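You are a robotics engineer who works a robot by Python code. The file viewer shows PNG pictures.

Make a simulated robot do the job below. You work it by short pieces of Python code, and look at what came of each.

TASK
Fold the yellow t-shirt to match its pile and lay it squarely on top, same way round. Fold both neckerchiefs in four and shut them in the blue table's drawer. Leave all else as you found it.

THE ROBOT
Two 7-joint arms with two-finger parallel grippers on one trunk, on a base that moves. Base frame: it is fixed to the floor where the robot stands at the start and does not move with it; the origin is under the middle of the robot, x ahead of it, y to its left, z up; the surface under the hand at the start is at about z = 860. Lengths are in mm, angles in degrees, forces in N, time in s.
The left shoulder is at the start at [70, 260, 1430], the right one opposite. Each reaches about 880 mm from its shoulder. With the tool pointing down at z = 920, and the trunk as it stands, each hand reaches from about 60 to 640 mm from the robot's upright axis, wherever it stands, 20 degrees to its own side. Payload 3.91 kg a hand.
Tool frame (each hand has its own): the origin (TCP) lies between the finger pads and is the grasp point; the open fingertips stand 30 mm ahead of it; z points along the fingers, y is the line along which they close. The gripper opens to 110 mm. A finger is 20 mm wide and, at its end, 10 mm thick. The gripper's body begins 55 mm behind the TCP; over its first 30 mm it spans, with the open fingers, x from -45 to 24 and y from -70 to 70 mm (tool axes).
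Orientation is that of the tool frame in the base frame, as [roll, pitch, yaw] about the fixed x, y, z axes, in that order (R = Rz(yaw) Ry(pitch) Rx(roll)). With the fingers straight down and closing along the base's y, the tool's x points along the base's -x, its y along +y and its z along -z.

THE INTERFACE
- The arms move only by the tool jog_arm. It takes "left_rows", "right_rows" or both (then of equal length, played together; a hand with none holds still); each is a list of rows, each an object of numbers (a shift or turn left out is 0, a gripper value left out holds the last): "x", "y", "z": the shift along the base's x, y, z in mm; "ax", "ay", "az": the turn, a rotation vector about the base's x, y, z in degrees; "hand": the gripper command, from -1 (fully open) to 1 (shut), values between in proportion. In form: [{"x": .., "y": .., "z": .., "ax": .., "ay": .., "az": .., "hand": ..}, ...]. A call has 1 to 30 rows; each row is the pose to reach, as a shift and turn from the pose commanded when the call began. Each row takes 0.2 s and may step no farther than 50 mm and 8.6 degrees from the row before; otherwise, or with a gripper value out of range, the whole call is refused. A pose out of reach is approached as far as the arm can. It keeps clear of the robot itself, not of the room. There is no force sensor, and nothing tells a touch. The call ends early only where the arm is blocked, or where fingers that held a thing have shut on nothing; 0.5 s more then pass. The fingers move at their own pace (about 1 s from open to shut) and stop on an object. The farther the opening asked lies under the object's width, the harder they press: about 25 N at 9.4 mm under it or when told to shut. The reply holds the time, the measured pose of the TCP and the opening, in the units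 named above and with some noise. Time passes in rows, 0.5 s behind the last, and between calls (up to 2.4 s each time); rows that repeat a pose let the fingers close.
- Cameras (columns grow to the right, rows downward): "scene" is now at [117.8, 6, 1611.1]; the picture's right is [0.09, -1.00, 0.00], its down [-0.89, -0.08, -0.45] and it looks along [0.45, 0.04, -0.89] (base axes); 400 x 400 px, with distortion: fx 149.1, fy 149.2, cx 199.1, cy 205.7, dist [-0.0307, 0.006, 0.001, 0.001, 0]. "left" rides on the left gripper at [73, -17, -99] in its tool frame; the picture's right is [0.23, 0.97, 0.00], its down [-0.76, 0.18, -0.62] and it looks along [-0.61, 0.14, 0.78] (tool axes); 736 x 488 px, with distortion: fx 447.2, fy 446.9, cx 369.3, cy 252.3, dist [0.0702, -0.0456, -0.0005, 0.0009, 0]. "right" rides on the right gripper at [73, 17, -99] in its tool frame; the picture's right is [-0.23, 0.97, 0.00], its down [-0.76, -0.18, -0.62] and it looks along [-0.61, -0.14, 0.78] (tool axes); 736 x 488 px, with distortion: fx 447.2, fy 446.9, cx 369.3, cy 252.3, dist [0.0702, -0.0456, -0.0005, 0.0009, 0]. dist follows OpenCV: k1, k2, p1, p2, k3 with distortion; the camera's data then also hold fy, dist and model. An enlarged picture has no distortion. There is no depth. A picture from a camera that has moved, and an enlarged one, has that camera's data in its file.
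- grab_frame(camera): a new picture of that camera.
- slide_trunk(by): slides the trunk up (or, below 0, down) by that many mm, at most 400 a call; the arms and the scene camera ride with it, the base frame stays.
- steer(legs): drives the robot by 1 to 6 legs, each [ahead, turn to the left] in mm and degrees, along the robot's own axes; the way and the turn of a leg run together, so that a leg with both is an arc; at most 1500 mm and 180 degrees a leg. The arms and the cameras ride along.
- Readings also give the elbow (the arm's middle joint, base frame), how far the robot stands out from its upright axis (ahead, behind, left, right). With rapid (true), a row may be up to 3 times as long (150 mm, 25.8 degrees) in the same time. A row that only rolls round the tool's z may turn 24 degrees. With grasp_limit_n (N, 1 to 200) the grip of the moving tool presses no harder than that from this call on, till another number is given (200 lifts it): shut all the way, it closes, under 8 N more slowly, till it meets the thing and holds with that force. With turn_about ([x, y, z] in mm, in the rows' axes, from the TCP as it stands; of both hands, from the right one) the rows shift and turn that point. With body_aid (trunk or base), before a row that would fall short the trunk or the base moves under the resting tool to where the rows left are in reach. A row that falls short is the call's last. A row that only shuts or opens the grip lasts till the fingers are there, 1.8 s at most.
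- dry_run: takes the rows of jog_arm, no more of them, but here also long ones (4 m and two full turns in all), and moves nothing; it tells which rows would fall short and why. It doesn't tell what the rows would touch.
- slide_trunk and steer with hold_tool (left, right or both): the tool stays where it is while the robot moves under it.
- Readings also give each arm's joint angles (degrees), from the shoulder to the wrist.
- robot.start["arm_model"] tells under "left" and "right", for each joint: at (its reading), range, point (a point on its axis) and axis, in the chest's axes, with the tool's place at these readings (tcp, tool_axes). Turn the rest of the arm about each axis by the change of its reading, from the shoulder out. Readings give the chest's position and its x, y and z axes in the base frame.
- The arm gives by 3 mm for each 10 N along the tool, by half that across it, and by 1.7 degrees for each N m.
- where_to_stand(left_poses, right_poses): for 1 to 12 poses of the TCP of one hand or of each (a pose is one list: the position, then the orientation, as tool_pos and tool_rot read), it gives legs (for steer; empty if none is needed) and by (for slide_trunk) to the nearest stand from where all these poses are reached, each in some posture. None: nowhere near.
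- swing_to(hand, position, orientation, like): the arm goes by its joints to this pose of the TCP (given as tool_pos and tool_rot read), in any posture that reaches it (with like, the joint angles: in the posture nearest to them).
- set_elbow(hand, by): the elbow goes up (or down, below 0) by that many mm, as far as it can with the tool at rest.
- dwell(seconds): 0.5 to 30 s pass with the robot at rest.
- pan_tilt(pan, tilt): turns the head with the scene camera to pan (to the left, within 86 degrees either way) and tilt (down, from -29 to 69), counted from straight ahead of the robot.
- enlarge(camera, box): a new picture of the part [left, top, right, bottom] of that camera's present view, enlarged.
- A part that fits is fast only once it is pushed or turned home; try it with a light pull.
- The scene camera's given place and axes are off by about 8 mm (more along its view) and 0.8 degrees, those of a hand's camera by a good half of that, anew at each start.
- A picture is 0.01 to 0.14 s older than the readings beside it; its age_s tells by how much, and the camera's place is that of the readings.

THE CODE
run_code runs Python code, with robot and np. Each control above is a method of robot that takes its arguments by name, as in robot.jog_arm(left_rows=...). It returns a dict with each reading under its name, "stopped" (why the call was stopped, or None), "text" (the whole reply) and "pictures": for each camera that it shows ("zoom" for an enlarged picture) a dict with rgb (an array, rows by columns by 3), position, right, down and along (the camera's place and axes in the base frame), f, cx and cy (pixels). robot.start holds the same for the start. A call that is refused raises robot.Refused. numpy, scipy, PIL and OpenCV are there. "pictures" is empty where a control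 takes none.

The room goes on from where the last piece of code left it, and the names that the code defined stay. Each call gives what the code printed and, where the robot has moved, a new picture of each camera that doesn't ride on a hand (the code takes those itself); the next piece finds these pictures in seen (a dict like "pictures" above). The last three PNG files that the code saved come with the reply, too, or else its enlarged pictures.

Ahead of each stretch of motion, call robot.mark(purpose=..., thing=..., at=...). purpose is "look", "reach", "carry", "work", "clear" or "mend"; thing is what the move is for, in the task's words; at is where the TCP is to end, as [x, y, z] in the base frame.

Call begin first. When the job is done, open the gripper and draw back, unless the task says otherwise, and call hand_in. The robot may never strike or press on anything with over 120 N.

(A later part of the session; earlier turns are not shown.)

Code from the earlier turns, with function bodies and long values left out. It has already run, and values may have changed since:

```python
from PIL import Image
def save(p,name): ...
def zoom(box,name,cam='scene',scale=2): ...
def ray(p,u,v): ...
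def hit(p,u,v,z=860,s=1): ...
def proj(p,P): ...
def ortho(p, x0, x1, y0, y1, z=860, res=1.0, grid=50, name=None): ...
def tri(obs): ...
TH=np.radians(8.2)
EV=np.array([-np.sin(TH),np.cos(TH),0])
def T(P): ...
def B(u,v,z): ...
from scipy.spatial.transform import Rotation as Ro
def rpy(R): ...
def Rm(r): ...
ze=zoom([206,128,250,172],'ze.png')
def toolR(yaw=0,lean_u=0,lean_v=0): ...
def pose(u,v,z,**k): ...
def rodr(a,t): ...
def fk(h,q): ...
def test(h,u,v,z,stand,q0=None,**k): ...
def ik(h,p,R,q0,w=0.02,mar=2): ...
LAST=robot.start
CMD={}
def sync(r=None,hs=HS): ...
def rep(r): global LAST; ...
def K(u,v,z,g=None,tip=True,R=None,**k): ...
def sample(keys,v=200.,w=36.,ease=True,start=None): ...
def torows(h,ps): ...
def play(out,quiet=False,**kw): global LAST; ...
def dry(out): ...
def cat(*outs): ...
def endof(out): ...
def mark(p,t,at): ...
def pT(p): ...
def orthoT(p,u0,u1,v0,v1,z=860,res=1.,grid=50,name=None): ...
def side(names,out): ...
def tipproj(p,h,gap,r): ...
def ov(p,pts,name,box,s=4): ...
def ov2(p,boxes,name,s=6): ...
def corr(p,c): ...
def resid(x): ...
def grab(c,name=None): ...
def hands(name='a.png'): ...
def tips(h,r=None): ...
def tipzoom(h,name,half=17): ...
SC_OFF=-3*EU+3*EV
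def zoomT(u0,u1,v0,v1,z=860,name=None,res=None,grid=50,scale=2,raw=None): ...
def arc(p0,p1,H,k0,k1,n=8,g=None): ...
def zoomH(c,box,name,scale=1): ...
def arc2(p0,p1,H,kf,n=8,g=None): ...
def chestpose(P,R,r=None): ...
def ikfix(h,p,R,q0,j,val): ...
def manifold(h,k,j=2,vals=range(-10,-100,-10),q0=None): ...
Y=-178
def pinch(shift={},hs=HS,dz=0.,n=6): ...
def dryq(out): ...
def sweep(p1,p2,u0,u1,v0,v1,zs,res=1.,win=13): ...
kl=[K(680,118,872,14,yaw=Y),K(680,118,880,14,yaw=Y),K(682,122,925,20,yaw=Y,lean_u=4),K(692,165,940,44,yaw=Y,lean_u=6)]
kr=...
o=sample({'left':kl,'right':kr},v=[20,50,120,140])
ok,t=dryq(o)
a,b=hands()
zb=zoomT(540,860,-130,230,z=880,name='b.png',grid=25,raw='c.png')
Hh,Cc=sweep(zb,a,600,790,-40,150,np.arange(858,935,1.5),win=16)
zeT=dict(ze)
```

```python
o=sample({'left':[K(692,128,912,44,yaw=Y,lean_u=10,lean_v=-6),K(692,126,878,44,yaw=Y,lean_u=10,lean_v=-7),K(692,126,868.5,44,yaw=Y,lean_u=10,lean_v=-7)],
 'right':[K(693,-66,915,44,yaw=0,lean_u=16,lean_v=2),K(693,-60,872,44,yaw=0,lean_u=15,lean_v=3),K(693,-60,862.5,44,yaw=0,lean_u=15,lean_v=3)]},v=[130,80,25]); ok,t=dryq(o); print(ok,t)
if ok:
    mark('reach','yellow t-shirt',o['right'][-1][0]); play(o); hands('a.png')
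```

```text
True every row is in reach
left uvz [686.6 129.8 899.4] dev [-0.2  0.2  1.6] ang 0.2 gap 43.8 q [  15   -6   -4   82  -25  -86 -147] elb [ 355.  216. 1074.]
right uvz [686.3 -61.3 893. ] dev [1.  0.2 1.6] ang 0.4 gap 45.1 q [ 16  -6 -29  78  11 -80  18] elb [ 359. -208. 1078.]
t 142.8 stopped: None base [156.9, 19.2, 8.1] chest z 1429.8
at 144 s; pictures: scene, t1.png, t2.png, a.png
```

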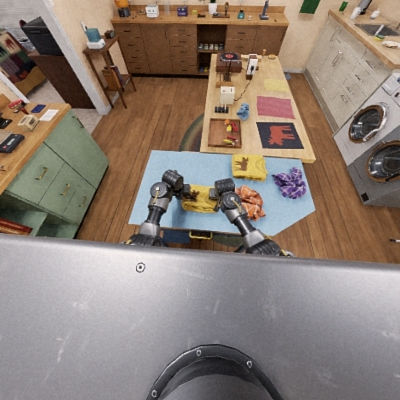

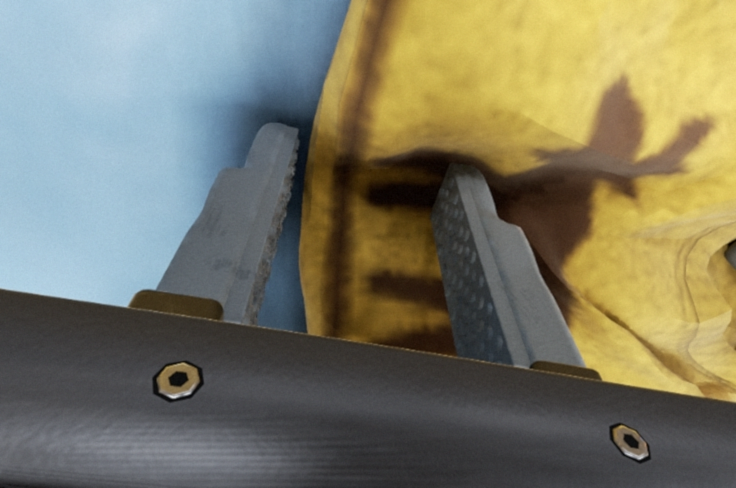

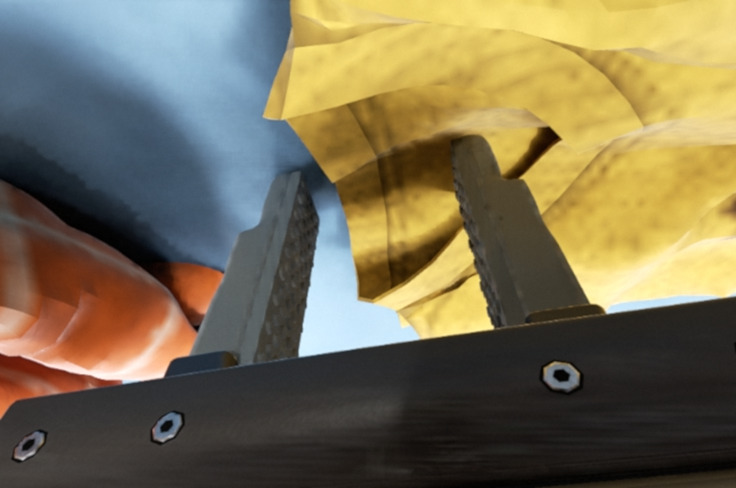

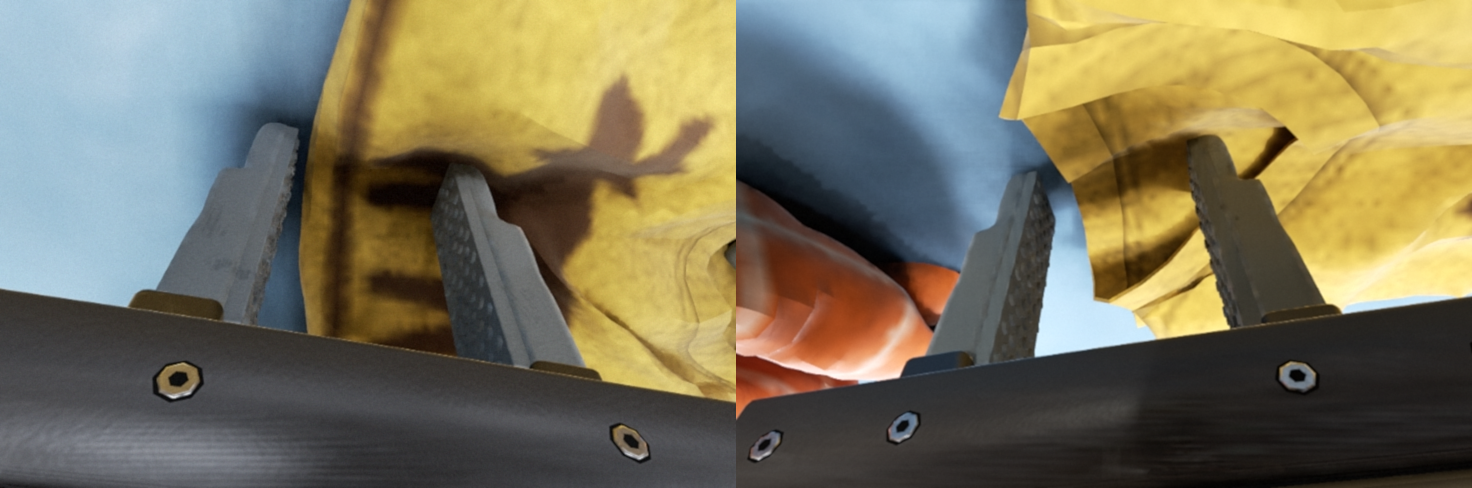

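```python
mark('reach','yellow t-shirt',CMD['right'][0])
play(pinch({'left':-EV*15,'right':EV*16},n=8,dz=.5)); hands('b.png')
if LAST['left_finger_gap']>1 and LAST['right_finger_gap']>1:
    o=sample({'left':[K(698,108,915,0,yaw=Y,lean_u=12,lean_v=-5)],'right':[K(699,-42,910,0,yaw=0,lean_u=17,lean_v=5)]},v=70); ok,t=dryq(o); print(ok,t)
    if ok:
        mark('carry','yellow t-shirt',o['right'][-1][0]); play(o); hands('a.png'); zoomT(540,860,-130,230,z=880,raw='c.png'); Image.open('b.png').save('b.png'); Image.open('a.png').save('a.png')
```

```text
left uvz [686.4 115.5 900.2] dev [-0.4  0.8  1.9] ang 0.3 gap 7.0 q [  15   -6   -7   82  -25  -86 -145] elb [ 357.  215. 1075.]
right uvz [685.8 -46.6 893.9] dev [ 0.5 -1.   2. ] ang 0.5 gap 6.7 q [ 17  -7 -31  77  12 -80  19] elb [ 363. -203. 1081.]
t 146.5 stopped: None base [156.9, 19.2, 8.1] chest z 1429.7
True every row is in reach
left uvz [691.3 110.1 944.4] dev [-0.5 -0.5  0.2] ang 0.1 gap 6.7 q [  16   -7   -8   88  -25  -93 -143] elb [ 362.  208. 1077.]
right uvz [690.4 -44.3 938.6] dev [0.2 0.2 0. ] ang 0.2 gap 3.5 q [ 17  -7 -30  85  12 -86  19] elb [ 363. -205. 1081.]
t 148.3 stopped: None base [156.9, 19.2, 8.1] chest z 1429.7
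at 149 s; pictures: scene, c.png, b.png, a.png
```

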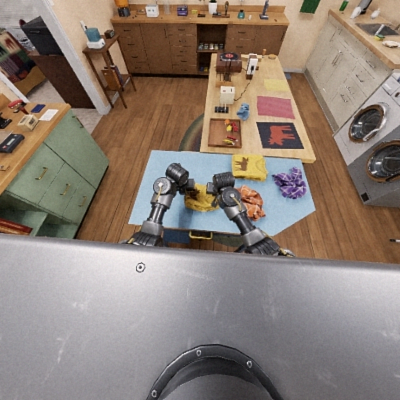

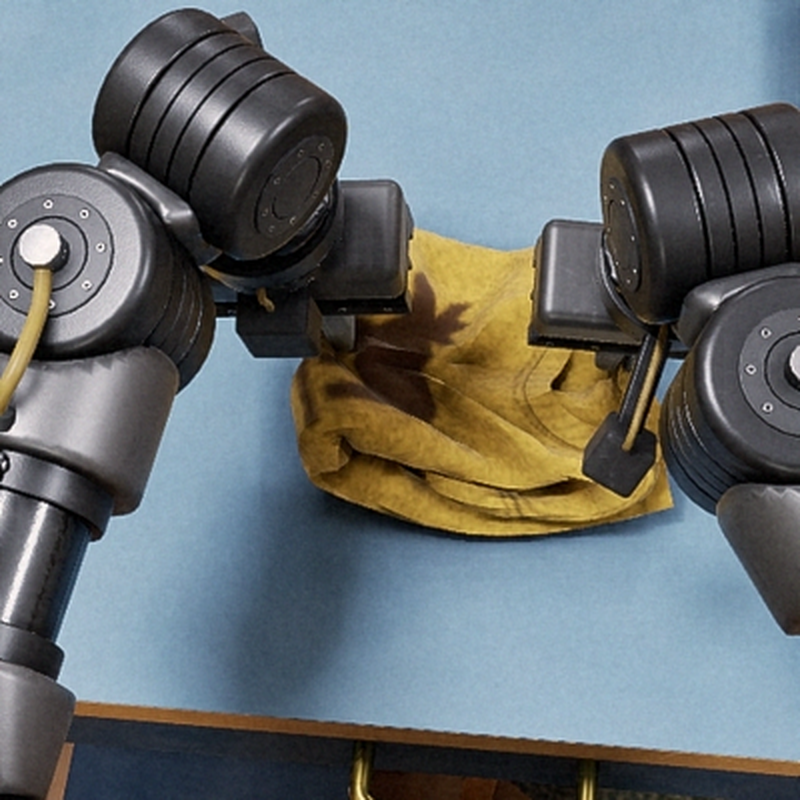

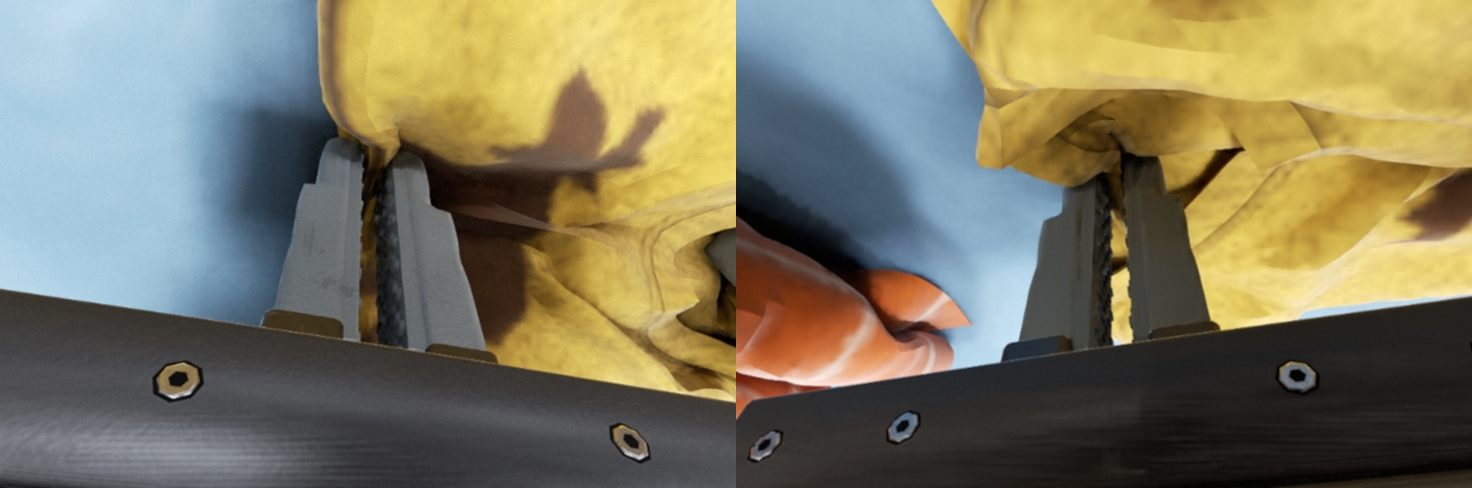

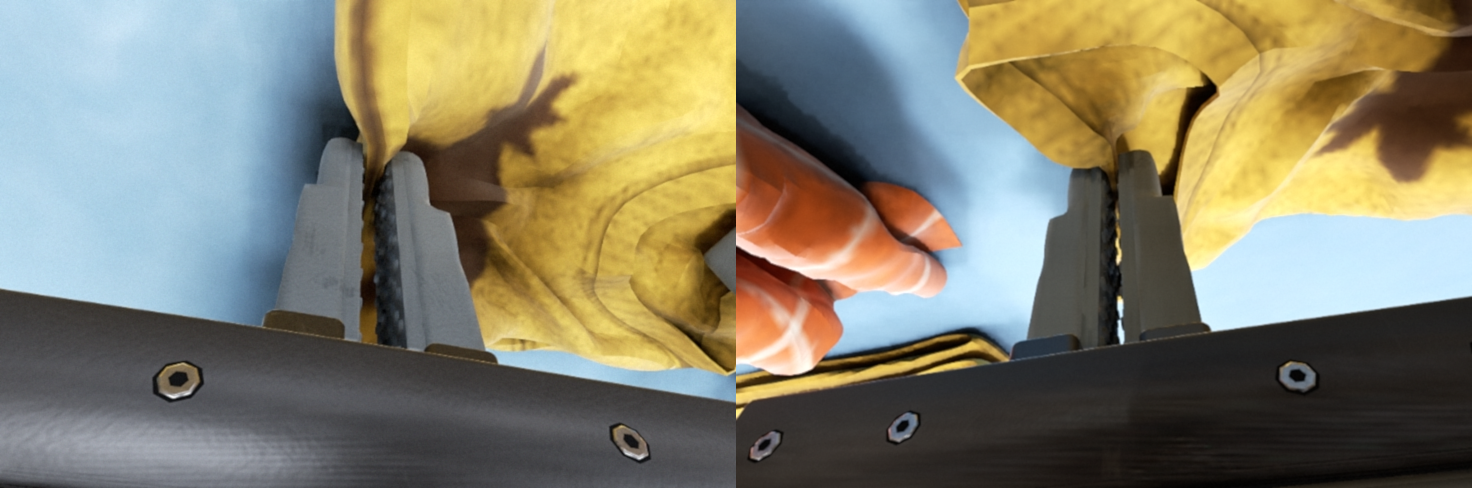

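```python
def standpose(k,stand):
    """pose k (world, for when the base stands at stand=(u,v,heading in table frame)) expressed for the base where it is now"""
    bx,by,bh=LAST['robot x, y, heading']; Rn=Ro.from_euler('z',bh,degrees=True).as_matrix()
    Rs=Ro.from_euler('z',np.degrees(TH)+stand[2],degrees=True).as_matrix(); ps=B(stand[0],stand[1],0)
    M=Rn@Rs.T; return (M@(k[0]-ps)+np.array([bx,by,0]),M@k[1],k[2])
def arcend(a,d):
    bx,by,bh=LAST['robot x, y, heading']; u,v,_=T([bx,by,0]); h=np.radians(bh)-TH; dd=np.radians(d)
    c=a*np.sinc(dd/2/np.pi); return (u+c*np.cos(h+dd/2),v+c*np.sin(h+dd/2),np.degrees(h+dd))
ST=arcend(138,-17); print(ST)
kL=standpose(K(941,-176,1005,0,yaw=Y,lean_u=18,lean_v=-5),ST); kR=standpose(K(942,-326,1003,0,yaw=0,lean_u=22,lean_v=5),ST)
print(T(kL[0]),T(kR[0]))
o=sample({'left':[K(725,100,975,0,yaw=Y+4,lean_u=18,lean_v=-5),kL],'right':[K(735,-50,972,0,yaw=4,lean_u=23,lean_v=5),kR]},v=110); ok,t=dryq(o); print(ok,t)
```

```text
(np.float64(293.98279072518875), np.float64(-23.93504222170218), np.float64(-17.099999999999998))
[ 811.6   40.1 1033.4] [ 856.1 -108.5 1030.7]
True every row is in reach
at 149 s; pictures: scene
```

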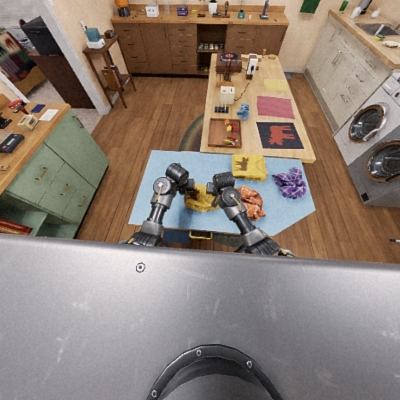

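```python
mark('carry','yellow t-shirt',B(941,-250,935)); play(o); hands('a.png'); zoomT(700,980,-190,110,z=950,raw='c.png'); Image.open('a.png').save('a.png')
```

```text
left uvz [ 812.1   39.7 1033.4] dev [ 0.4 -0.4 -0. ] ang 0.3 gap 6.4 q [  39   -9  -25   68   -8  -90 -126] elb [ 483.  186. 1157.]
right uvz [ 857.1 -108.6 1030.2] dev [ 1.  -0.1 -0.5] ang 0.3 gap 3.2 q [ 40 -12  -2  63  -4 -82  -6] elb [ 487. -188. 1165.]
t 151.7 stopped: None base [156.9, 19.2, 8.1] chest z 1429.4
at 155 s; pictures: scene, t2.png, c.png, a.png
```

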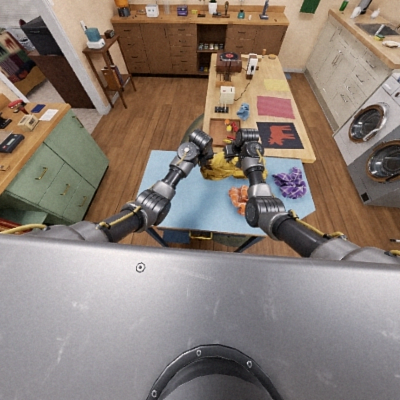

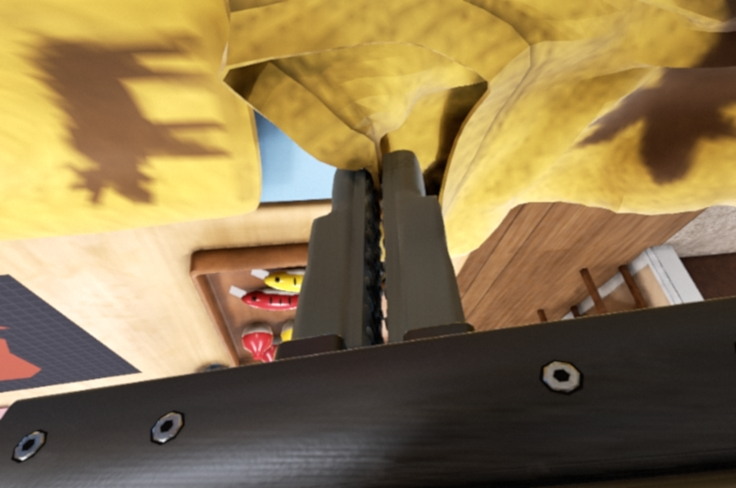

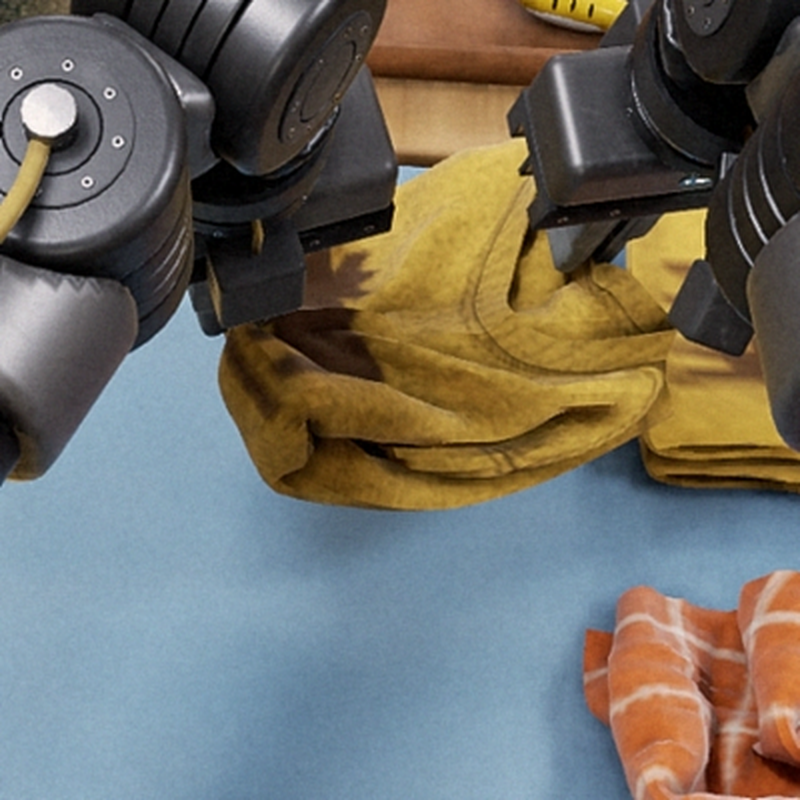

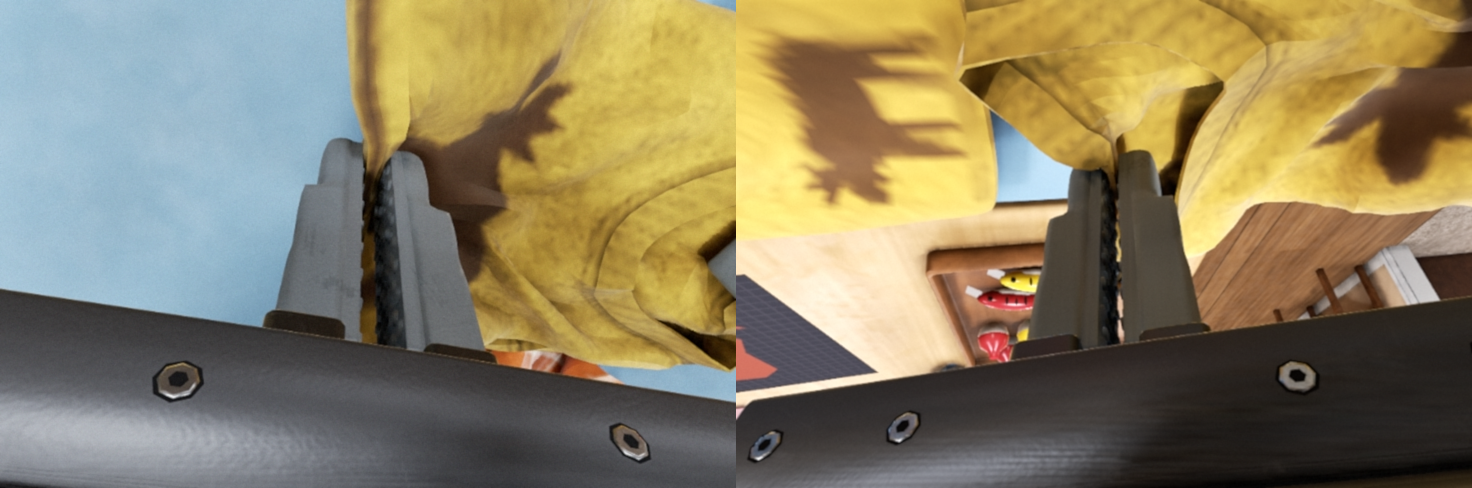

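```python
r=robot.steer(legs=[[138,-17]]); sync(r); rep(r); print(r['stopped'])
a,b=hands('a.png'); zp=zoomT(790,1080,-420,-100,z=900,name='b.png',grid=25,raw='c.png'); Image.open('a.png').save('a.png')
```

```text
left uvz [ 935.2 -171.7 1034.3] dev [0. 0. 0.] ang 0.0 gap 6.4 q [  38   -9  -24   68   -9  -90 -126] elb [ 663.   61. 1156.]
right uvz [ 935.3 -328.3 1031.6] dev [0. 0. 0.] ang 0.0 gap 3.2 q [ 40 -12  -1  63  -4 -82  -6] elb [ 560. -298. 1165.]
t 159.6 stopped: None base [300.8, 19.5, -8.9] chest z 1429.5
None
at 160 s; pictures: scene, b.png, c.png, a.png
```

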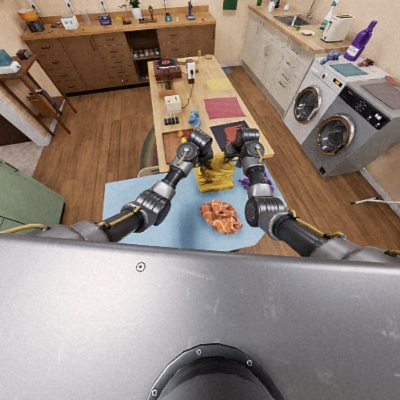

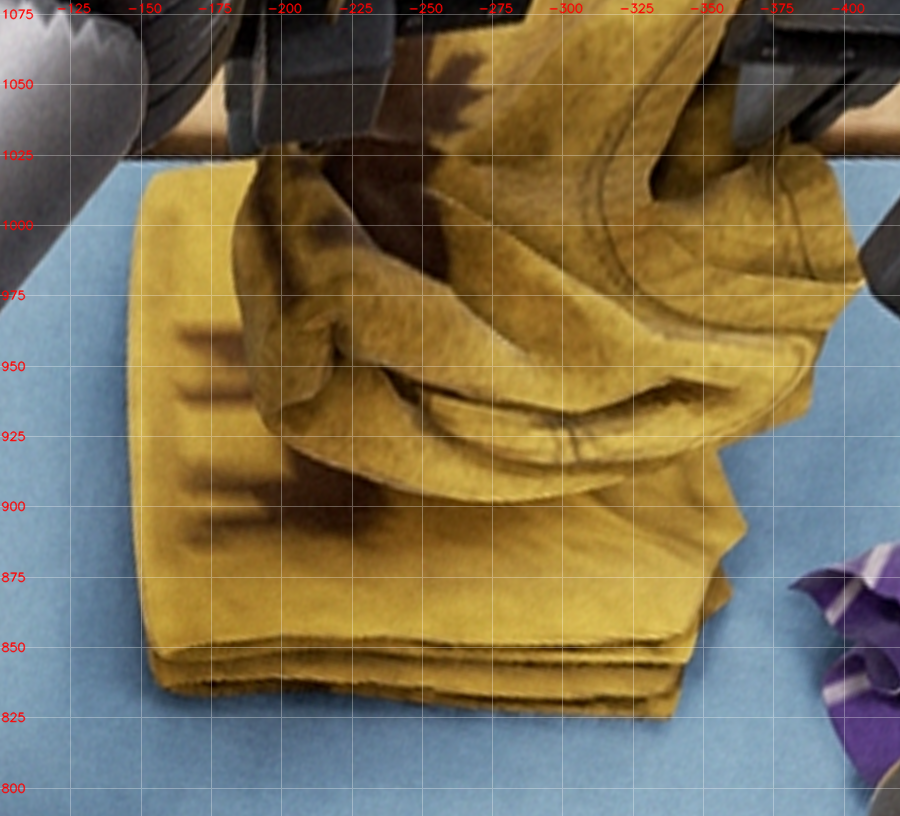

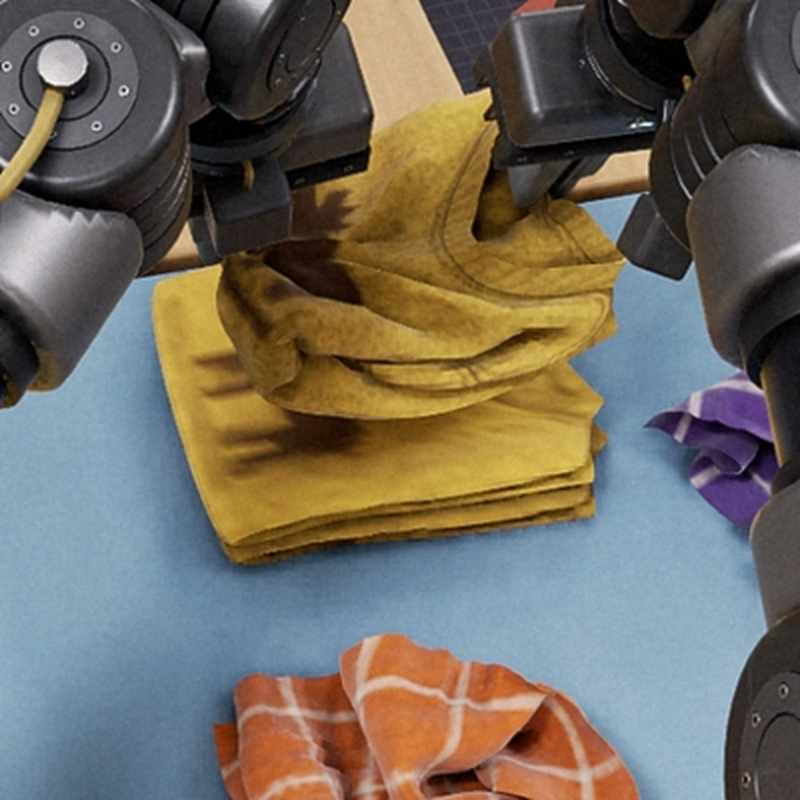

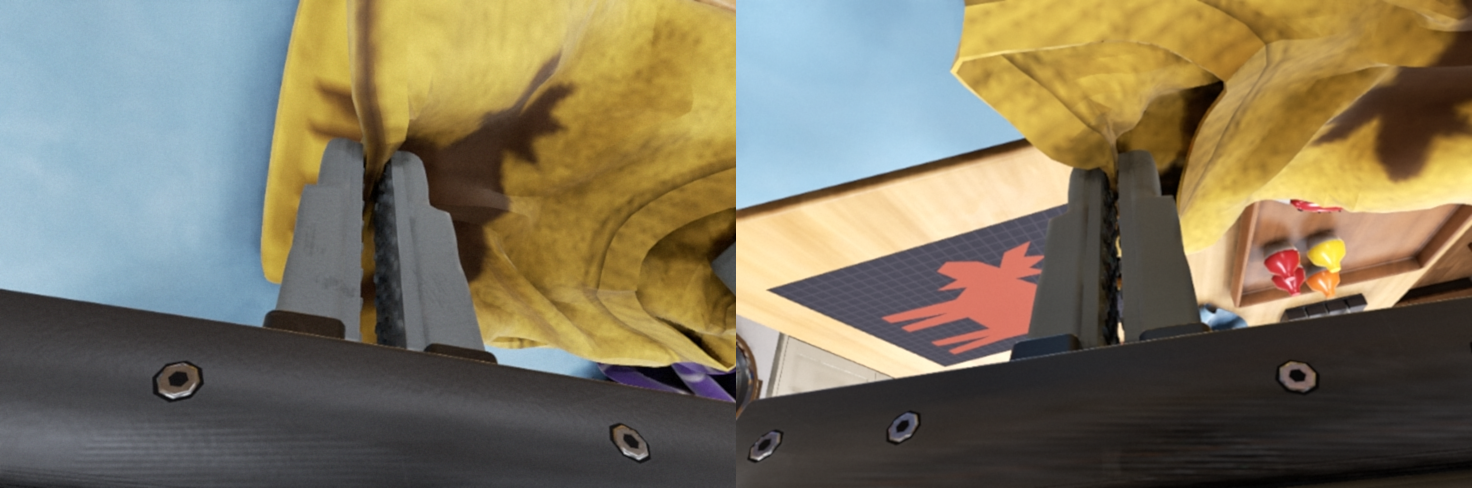

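```python
mark('carry','yellow t-shirt',B(941,-250,935))
r=robot.slide_trunk(by=-50); sync(r); rep(r)
for l1,l2 in [(11,15),(14,18),(17,21)]:
    o=sample({'left':[K(941,-169,914,0,yaw=Y,lean_u=l1,lean_v=-5)],'right':[K(942,-331,904,0,yaw=0,lean_u=l2,lean_v=4)]},v=60); ok,t=dryq(o); print(l1,ok,t[:200])
    if ok: break
if ok:
    play(o); a,b=hands('a.png'); zp=zoomT(790,1080,-420,-100,z=915,name='b.png',grid=25,raw='c.png'); Image.open('a.png').save('a.png')
```

```text
left uvz [ 935.6 -172.9  983.9] dev [0. 0. 0.] ang 0.0 gap 6.4 q [  39   -9  -24   68   -9  -90 -126] elb [ 663.   61. 1106.]
right uvz [ 935.4 -329.   981.7] dev [0. 0. 0.] ang 0.0 gap 3.2 q [ 40 -12  -1  63  -4 -82  -6] elb [ 560. -298. 1115.]
t 161.6 stopped: None base [300.8, 19.5, -8.9] chest z 1379.6
11 True every row is in reach
left uvz [ 935.1 -166.6  943.3] dev [-0.2 -0.2 -0. ] ang 0.2 gap 6.4 q [  39  -11  -18   59  -11  -87 -128] elb [ 664.   52. 1111.]
right uvz [ 934.3 -333.2  932.2] dev [ 0.1 -0.1 -0.7] ang 0.4 gap 3.2 q [ 44 -10  -2  48  -3 -78  -6] elb [ 576. -309. 1133.]
t 163.3 stopped: None base [300.8, 19.5, -8.9] chest z 1379.6
at 163 s; pictures: scene, b.png, c.png, a.png
```

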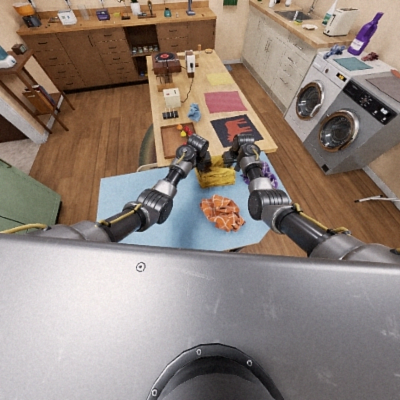

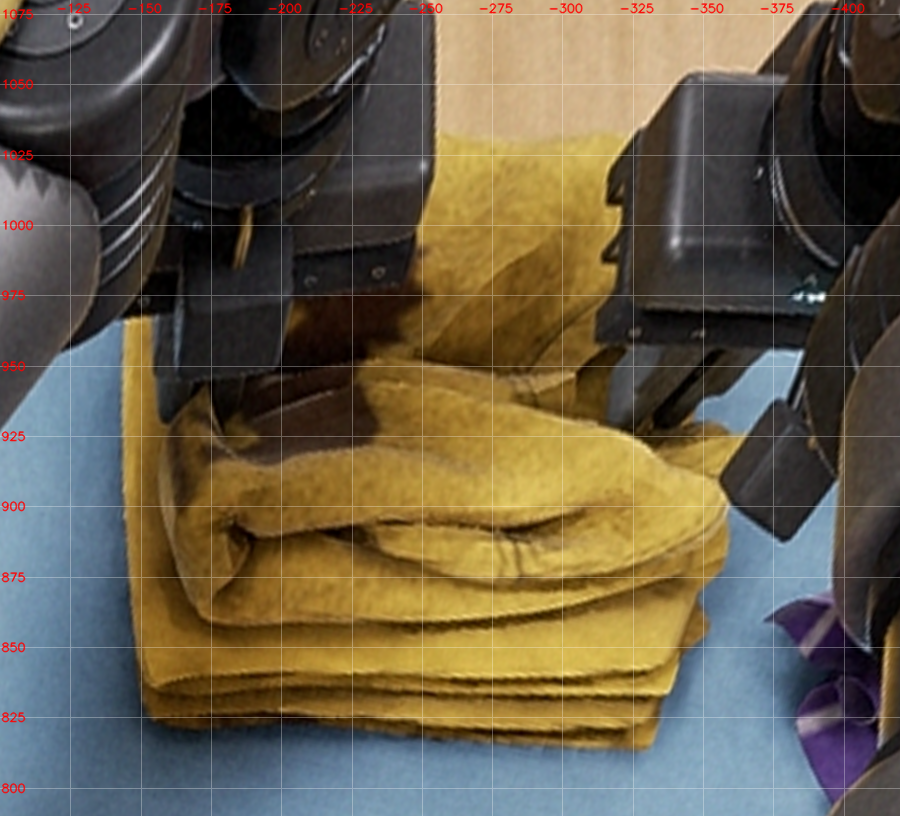

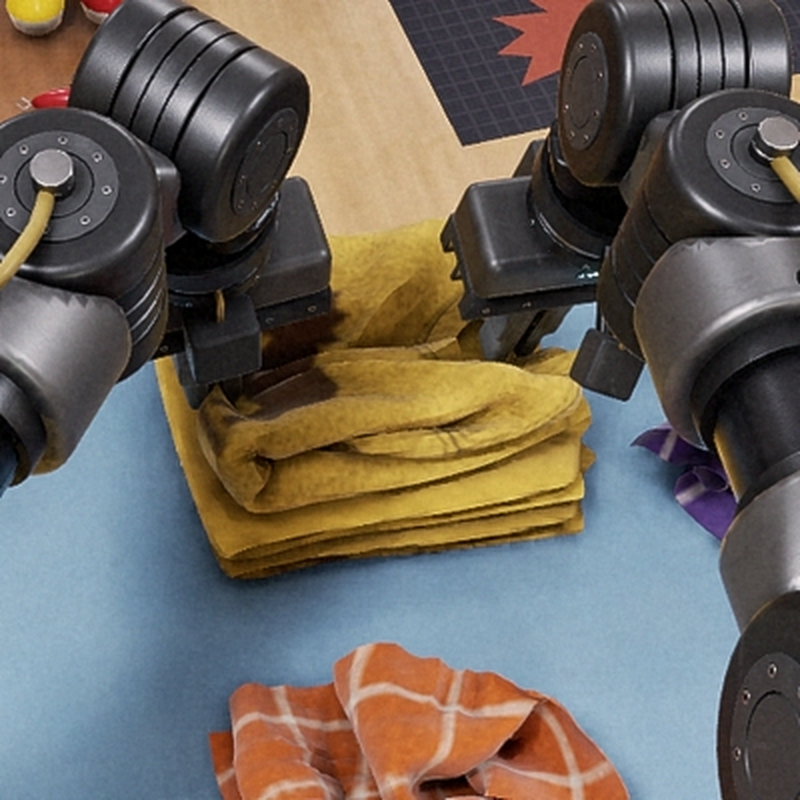

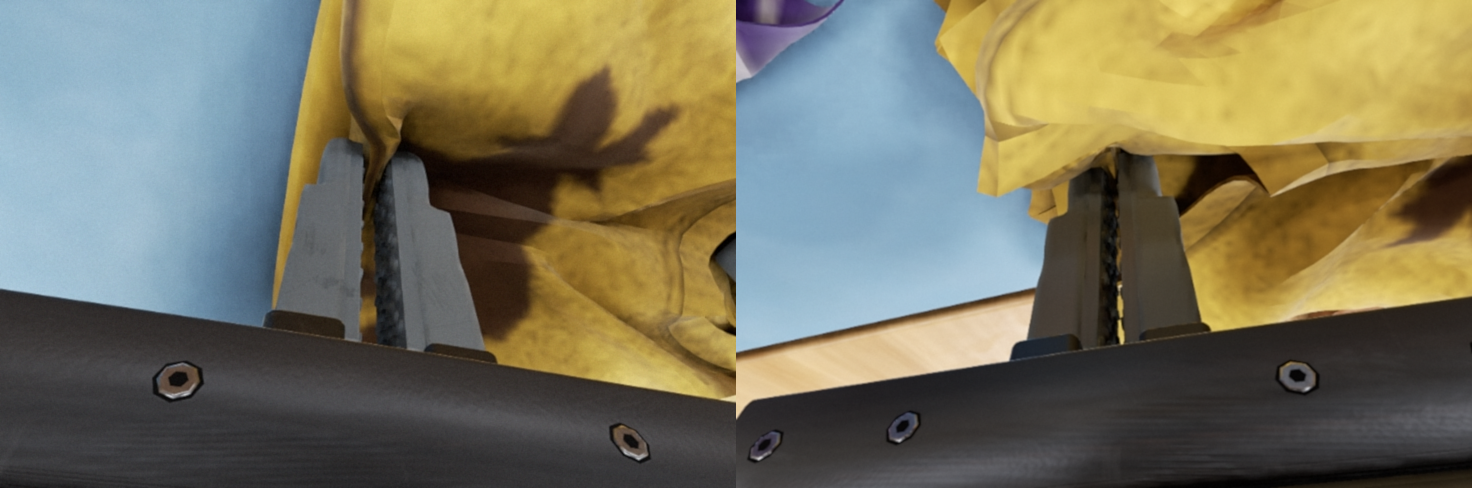

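```python
kl=[K(940,-156,915,34,yaw=Y,lean_u=11,lean_v=-5),K(938,-142,922,36,yaw=Y,lean_u=11,lean_v=-4),K(925,-125,975,40,yaw=Y,lean_u=12),K(850,-30,1000,44,yaw=Y,lean_u=14)]
kr=[K(941,-343,906,32,yaw=0,lean_u=15,lean_v=4),K(939,-358,911,34,yaw=0,lean_u=15,lean_v=4),K(925,-375,965,40,yaw=0,lean_u=17),K(840,-450,1000,44,yaw=0,lean_u=24)]
o=sample({'left':kl,'right':kr},v=[18,40,110,160]); ok,t=dryq(o); print(ok,t[:300])
if ok:
    mark('clear','yellow t-shirt',o['right'][-1][0]); play(o); a,b=hands('a.png'); zp=zoomT(790,1080,-420,-100,z=925,name='b.png',grid=25,raw='c.png'); Image.open('a.png').save('a.png')
```

```text
False left hand would fall short: row 13, 14 (row 13: joint 6 at its end (1 is at the shoulder); short by 19.0 mm and 0.0 degrees; another posture of the arm reaches the last pose; with body_aid the robot looks for a place from which the rows are in reach)
at 163 s; pictures: scene
```

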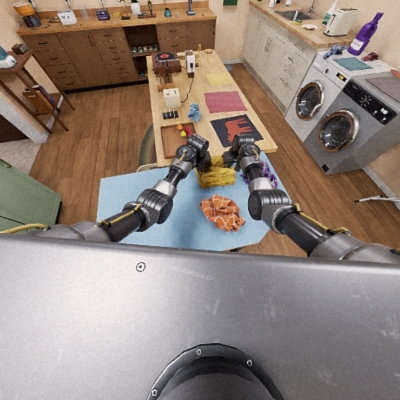

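```python
kl[-1]=K(890,-60,985,44,yaw=Y,lean_u=18); kr[-1]=K(870,-430,990,44,yaw=0,lean_u=24)
o=sample({'left':kl,'right':kr},v=[18,40,110,160]); ok,t=dryq(o); print(ok,t[:300])
if ok:
    mark('clear','yellow t-shirt',o['right'][-1][0]); play(o); a,b=hands('a.png'); zp=zoomT(790,1080,-420,-100,z=925,name='b.png',grid=25,raw='c.png'); Image.open('a.png').save('a.png')
```

```text
True every row is in reach
left uvz [ 880.7  -59.6 1013.4] dev [-0.   0.4 -0.1] ang 0.1 gap 45.1 q [  26   -2  -18   99  -14 -109 -130] elb [ 616.  122. 1052.]
right uvz [ 858.3 -429.3 1017. ] dev [ 0.5  0.7 -0.4] ang 0.0 gap 44.5 q [ 32  -7   8  86  -9 -95 -14] elb [ 513. -323. 1075.]
t 167.2 stopped: None base [300.8, 19.5, -8.9] chest z 1379.2
at 167 s; pictures: scene, b.png, c.png, a.png
```

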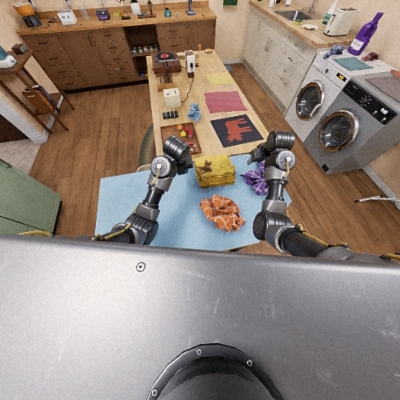

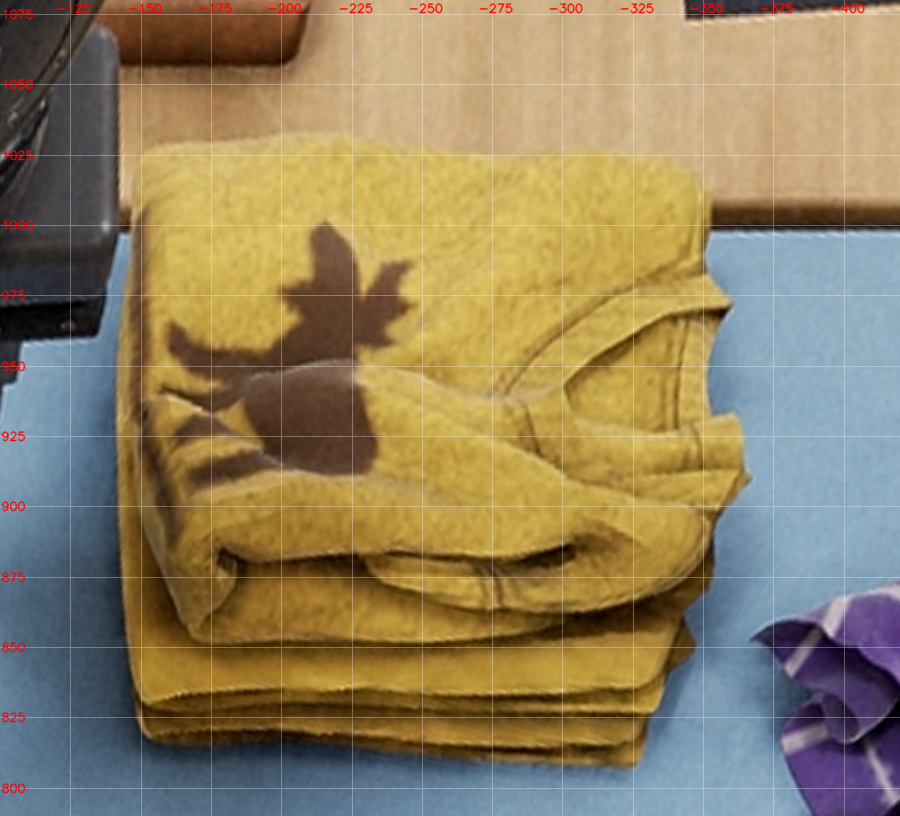

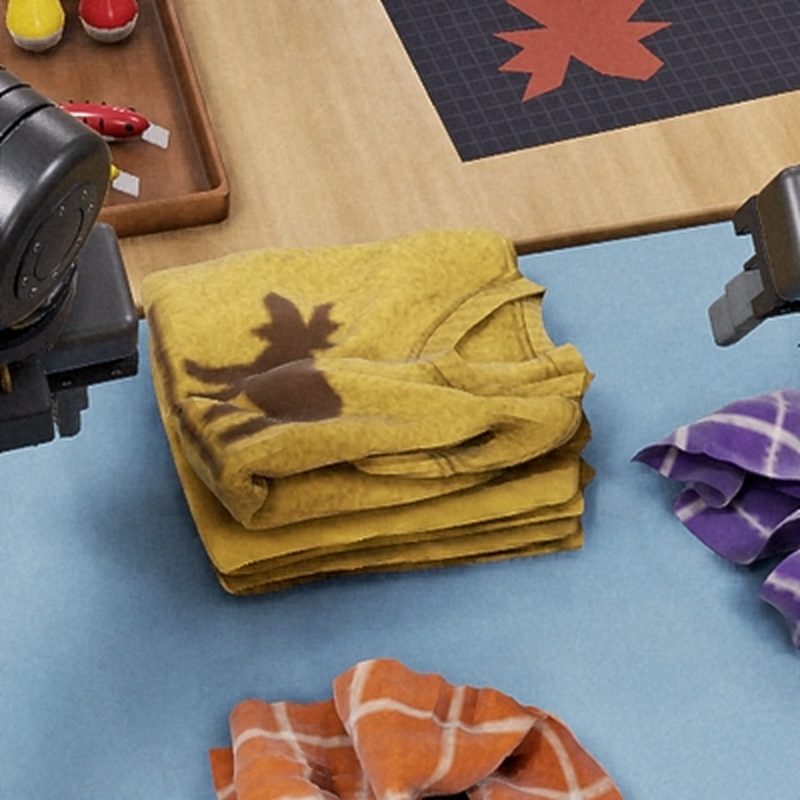

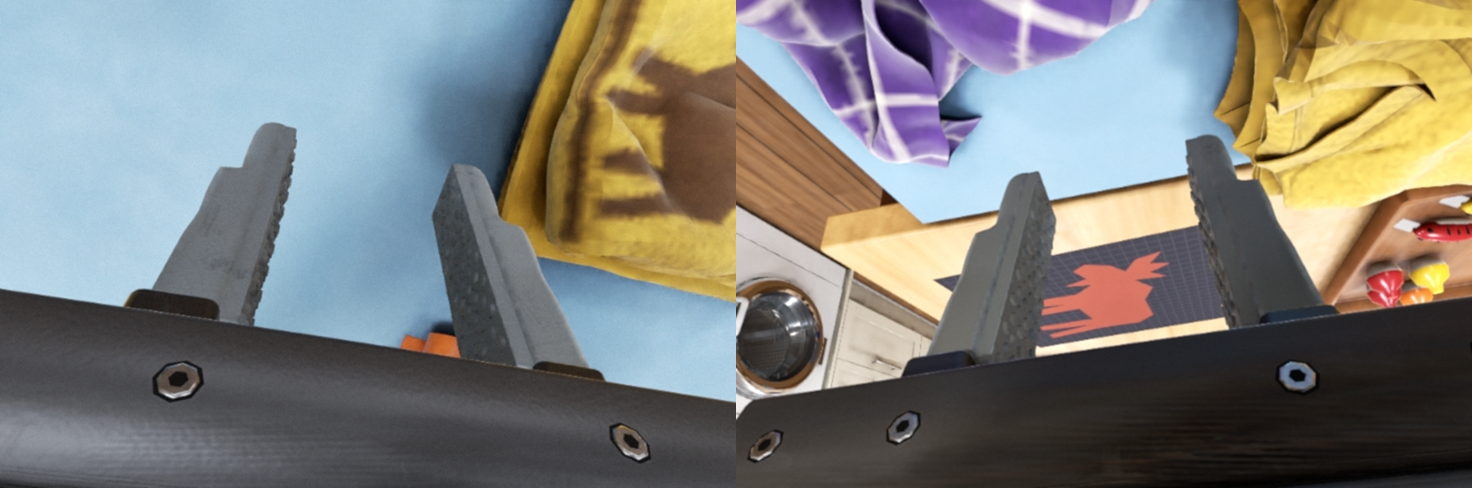

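```python
def hmap(p1,p2,u0,u1,v0,v1,z0,z1,step=12,th=.55,win=16):
    Hh,Cc=sweep(p1,p2,u0,u1,v0,v1,np.arange(z0,z1,1.5),win=win)
    js=range(5,int(v1-v0),step)
    print('v   ',' '.join('%4d'%(v1-j) for j in js))
    for i in range(5,int(u1-u0),step): print('%4d'%(u1-i),' '.join('%4d'%Hh[i,j] if Cc[i,j]>th else '   .' for j in js))
hmap(zp,a,840,1030,-280,-130,890,975)
hmap(zp,b,880,1040,-380,-250,890,975)
for n,obs in [('legtip1',[(zp,218,440,2),(a,604,208,1)]),('legtip2',[(zp,203,422,2),(a,603,160,1)]),('far neck',[(zp,546,291,2),(b,517,165,1)])]:
    X,e=tri(obs); print(n,T(X),e)
```

```text
v    -135 -147 -159 -171 -183 -195 -207 -219 -231 -243 -255 -267 -279
1025    .    .    .    .    .    .    .    .    .    .    .    .    .
1013    .    .    .    .    .    .    .    .    .    .    .    .    .
1001    .    .    .    .    .    .    .    .    .    .    .    .    .
 989    .    .    .    .    .    .    .    .    .    .    .    .    .
 977    .    .    .    .    .    .  915    .    .    .    .    .    .
 965  918    .    .    .  926  929  923    .    .    .    .    .    .
 953  890  933  936  929  929  927  905    .    .    .    .    .    .
 941  929  930  930  927  927  894  897    .    .    .    .    .    .
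 929  932  930    .    .  929  929  897    .    .    .    .    .    .
 917  932  930  924  924  926  932    .    .    .    .    .    .    .
 905  936  936  927  926  947  947  944    .    .    .    .    .    .
 893    .  890  890  948  947  947  945  942    .  890    .    .    .
 881  890    .  899  948  948  911  908  906    .    .    .    .    .
 869    .    .  903  899  897    .  909  908    .  899    .    .    .
 857    .    .    .  900  899  917  918  944  939    .    .    .    .
 845    .    .  903    .  917  918  918  947  942  918  918  918  917
v    -255 -267 -279 -291 -303 -315 -327 -339 -351 -363 -375
1035    .  950  926    .  956    .    .  953    .    .  944
1023    .  950    .    .  956    .    .    .    .    .  938
1011    .    .    .    .  956    .    .    .    .    .    .
 999    .  971  899  900  932  899  899  926    .    .    .
 987    .    .  900  897  897  941  921  921    .    .    .
 975    .    .  930  897  920  920  920  920  918  917    .
 963  893    .    .  918  917  917  917  920  918  915    .
 951  899    .    .    .  917  915  915  944  917    .    .
 939    .    .    .    .    .  917    .    .    .    .    .
 927    .  905    .    .    .    .    .    .    .    .    .
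 915    .    .    .    .  890    .  924  927  951    .  891
 903    .    .    .    .  909    .    .    .    .    .  893
 891    .    .    .    .  924  929    .  929  924    .    .
legtip1 [ 891.9 -162.8  948.5] [np.float64(0.9), np.float64(0.9)]
legtip2 [ 910.  -158.9  940.9] [np.float64(0.4), np.float64(0.4)]
far neck [ 974.2 -362.2  920.8] [np.float64(0.0), np.float64(0.0)]
at 167 s; pictures: none, as the robot has not moved
```

```python
kl=[K(886,-160,985,66,yaw=Y,lean_u=15),K(886,-212,965,66,yaw=Y,lean_u=11),K(882,-214,935,66,yaw=Y,lean_u=8),K(878,-214,905,66,yaw=Y,lean_u=8),K(877,-214,904,66,yaw=Y,lean_u=8),K(876,-210,960,60,yaw=Y,lean_u=12),K(860,-70,985,44,yaw=Y,lean_u=21)]
o=sample({'left':kl},v=[150,130,80,50,4,100,160]); ok,t=dryq(o); print(ok,t[:300])
if ok:
    mark('work','yellow t-shirt',B(878,-214,935)); play(o); a,b=hands('a.png'); zp=zoomT(790,1080,-420,-100,z=925,name='b.png',grid=25,raw='c.png'); hmap(zp,a,840,1030,-280,-130,890,975)
    zo=zoomT(560,840,-380,-100,z=875,name='a.png',grid=25)
```

```text
True every row is in reach
left uvz [ 849.7  -70.3 1013.1] dev [ 0.4 -0.3  0.1] ang 0.3 gap 45.8 q [  22   -3  -21  104  -22 -110 -120] elb [ 597.  125. 1042.]
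right uvz [ 858.5 -429.7 1016.7] dev [ 0.7  0.3 -0.7] ang 0.0 gap 44.5 q [ 32  -7   8  86  -9 -95 -14] elb [ 513. -323. 1076.]
t 172.2 stopped: None base [300.8, 19.5, -8.9] chest z 1379.6
v    -135 -147 -159 -171 -183 -195 -207 -219 -231 -243 -255 -267 -279
1025    .    .    .    .    .    .    .    .    .    .    .    .    .
1013    .    .    .    .    .    .    .    .    .    .    .    .    .
1001    .    .    .    .    .    .    .    .    .    .    .    .    .
 989    .    .    .    .    .    .    .    .    .    .    .    .    .
 977    .    .    .    .    .    .    .    .    .    .    .    .    .
 965    .    .    .    .    .    .    .    .    .    .    .    .    .
 953    .    .    .  893  896    .    .    .    .    .    .    .    .
 941  890  890    .  926    .    .    .    .    .    .    .    .    .
 929  890  924  926  927  930  932  921    .    .    .    .    .    .
 917  890  932  929  930  933  935    .    .    .    .    .    .    .
 905    .  920  930  932  933  936    .    .    .    .    .    .    .
 893  890  923  929  929  932  936  941  936    .    .    .    .    .
 881  932    .  926  929  930  935  941  938    .    .    .    .    .
 869    .    .  923  926  923  923  942  930  929    .  900    .    .
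 857    .    .  924  891  935  935    .    .  929    .    .    .    .
 845    .    .  924  893  935  935  938  891  912  914  915  914  915
at 172 s; pictures: scene, b.png, c.png, a.png
```

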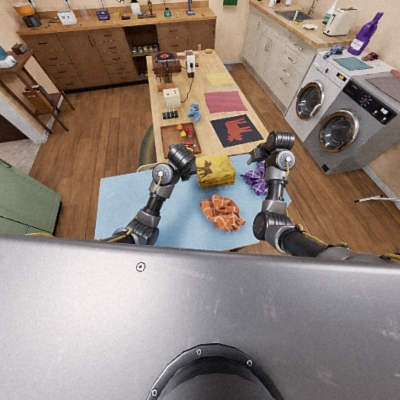

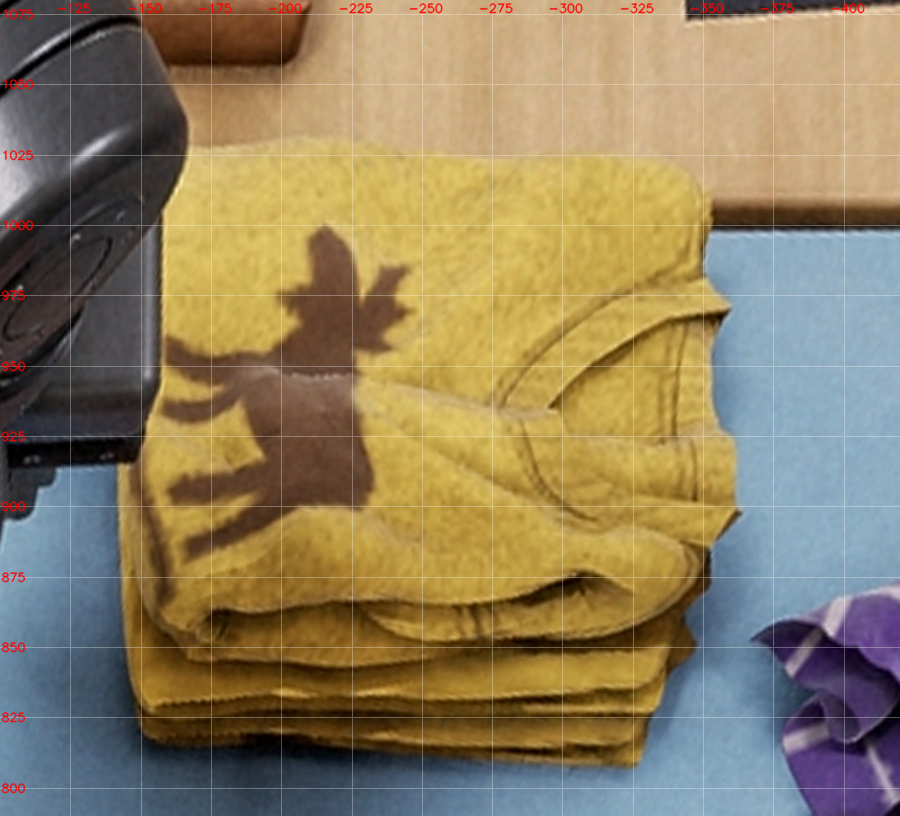

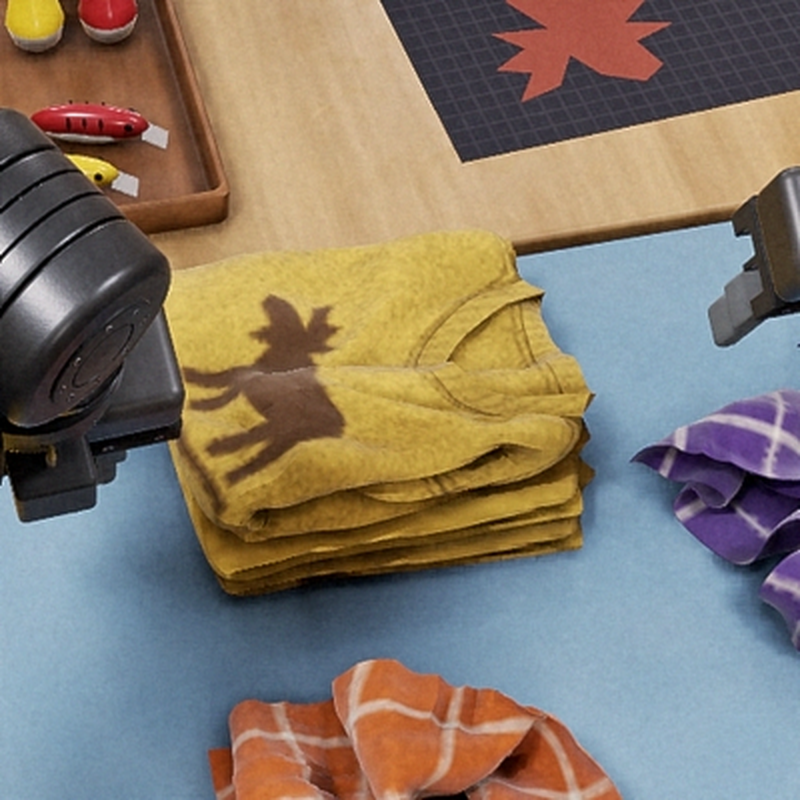

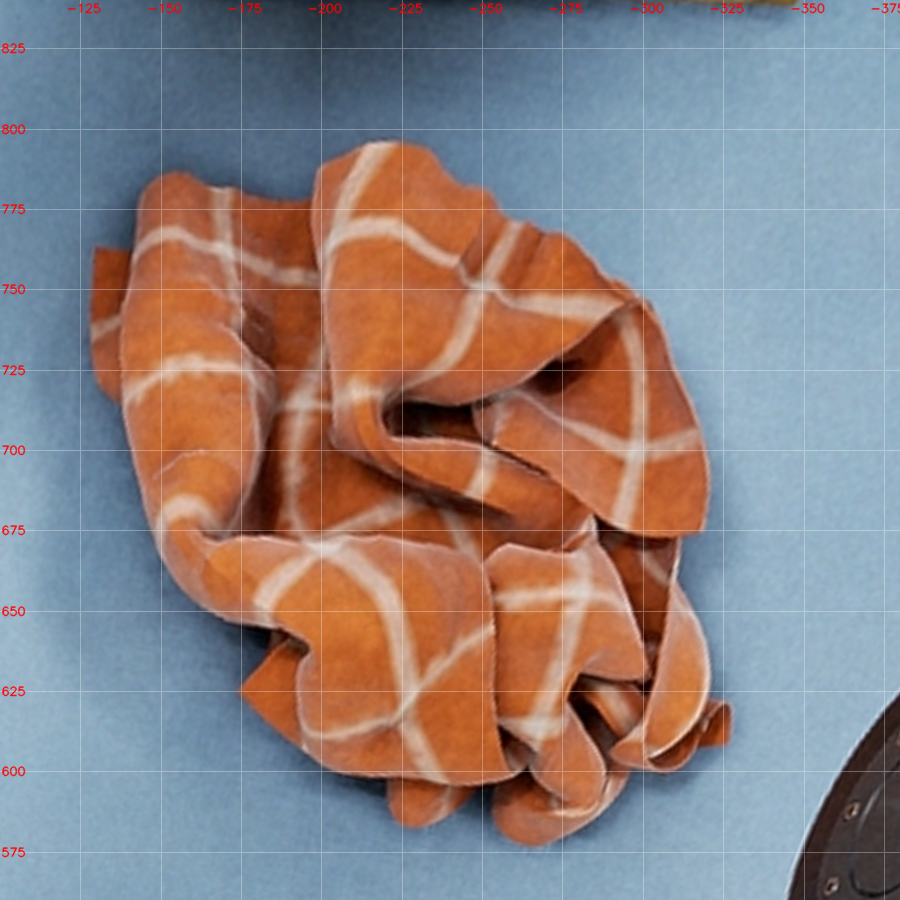

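```python
z1=zoomT(690,800,-330,-220,z=875,raw='a.png'); z2=zoomT(570,700,-335,-205,z=875,raw='b.png'); z3=zoomT(600,790,-230,-120,z=875,raw='c.png')
```

```text
at 172 s; pictures: a.png, b.png, c.png
```

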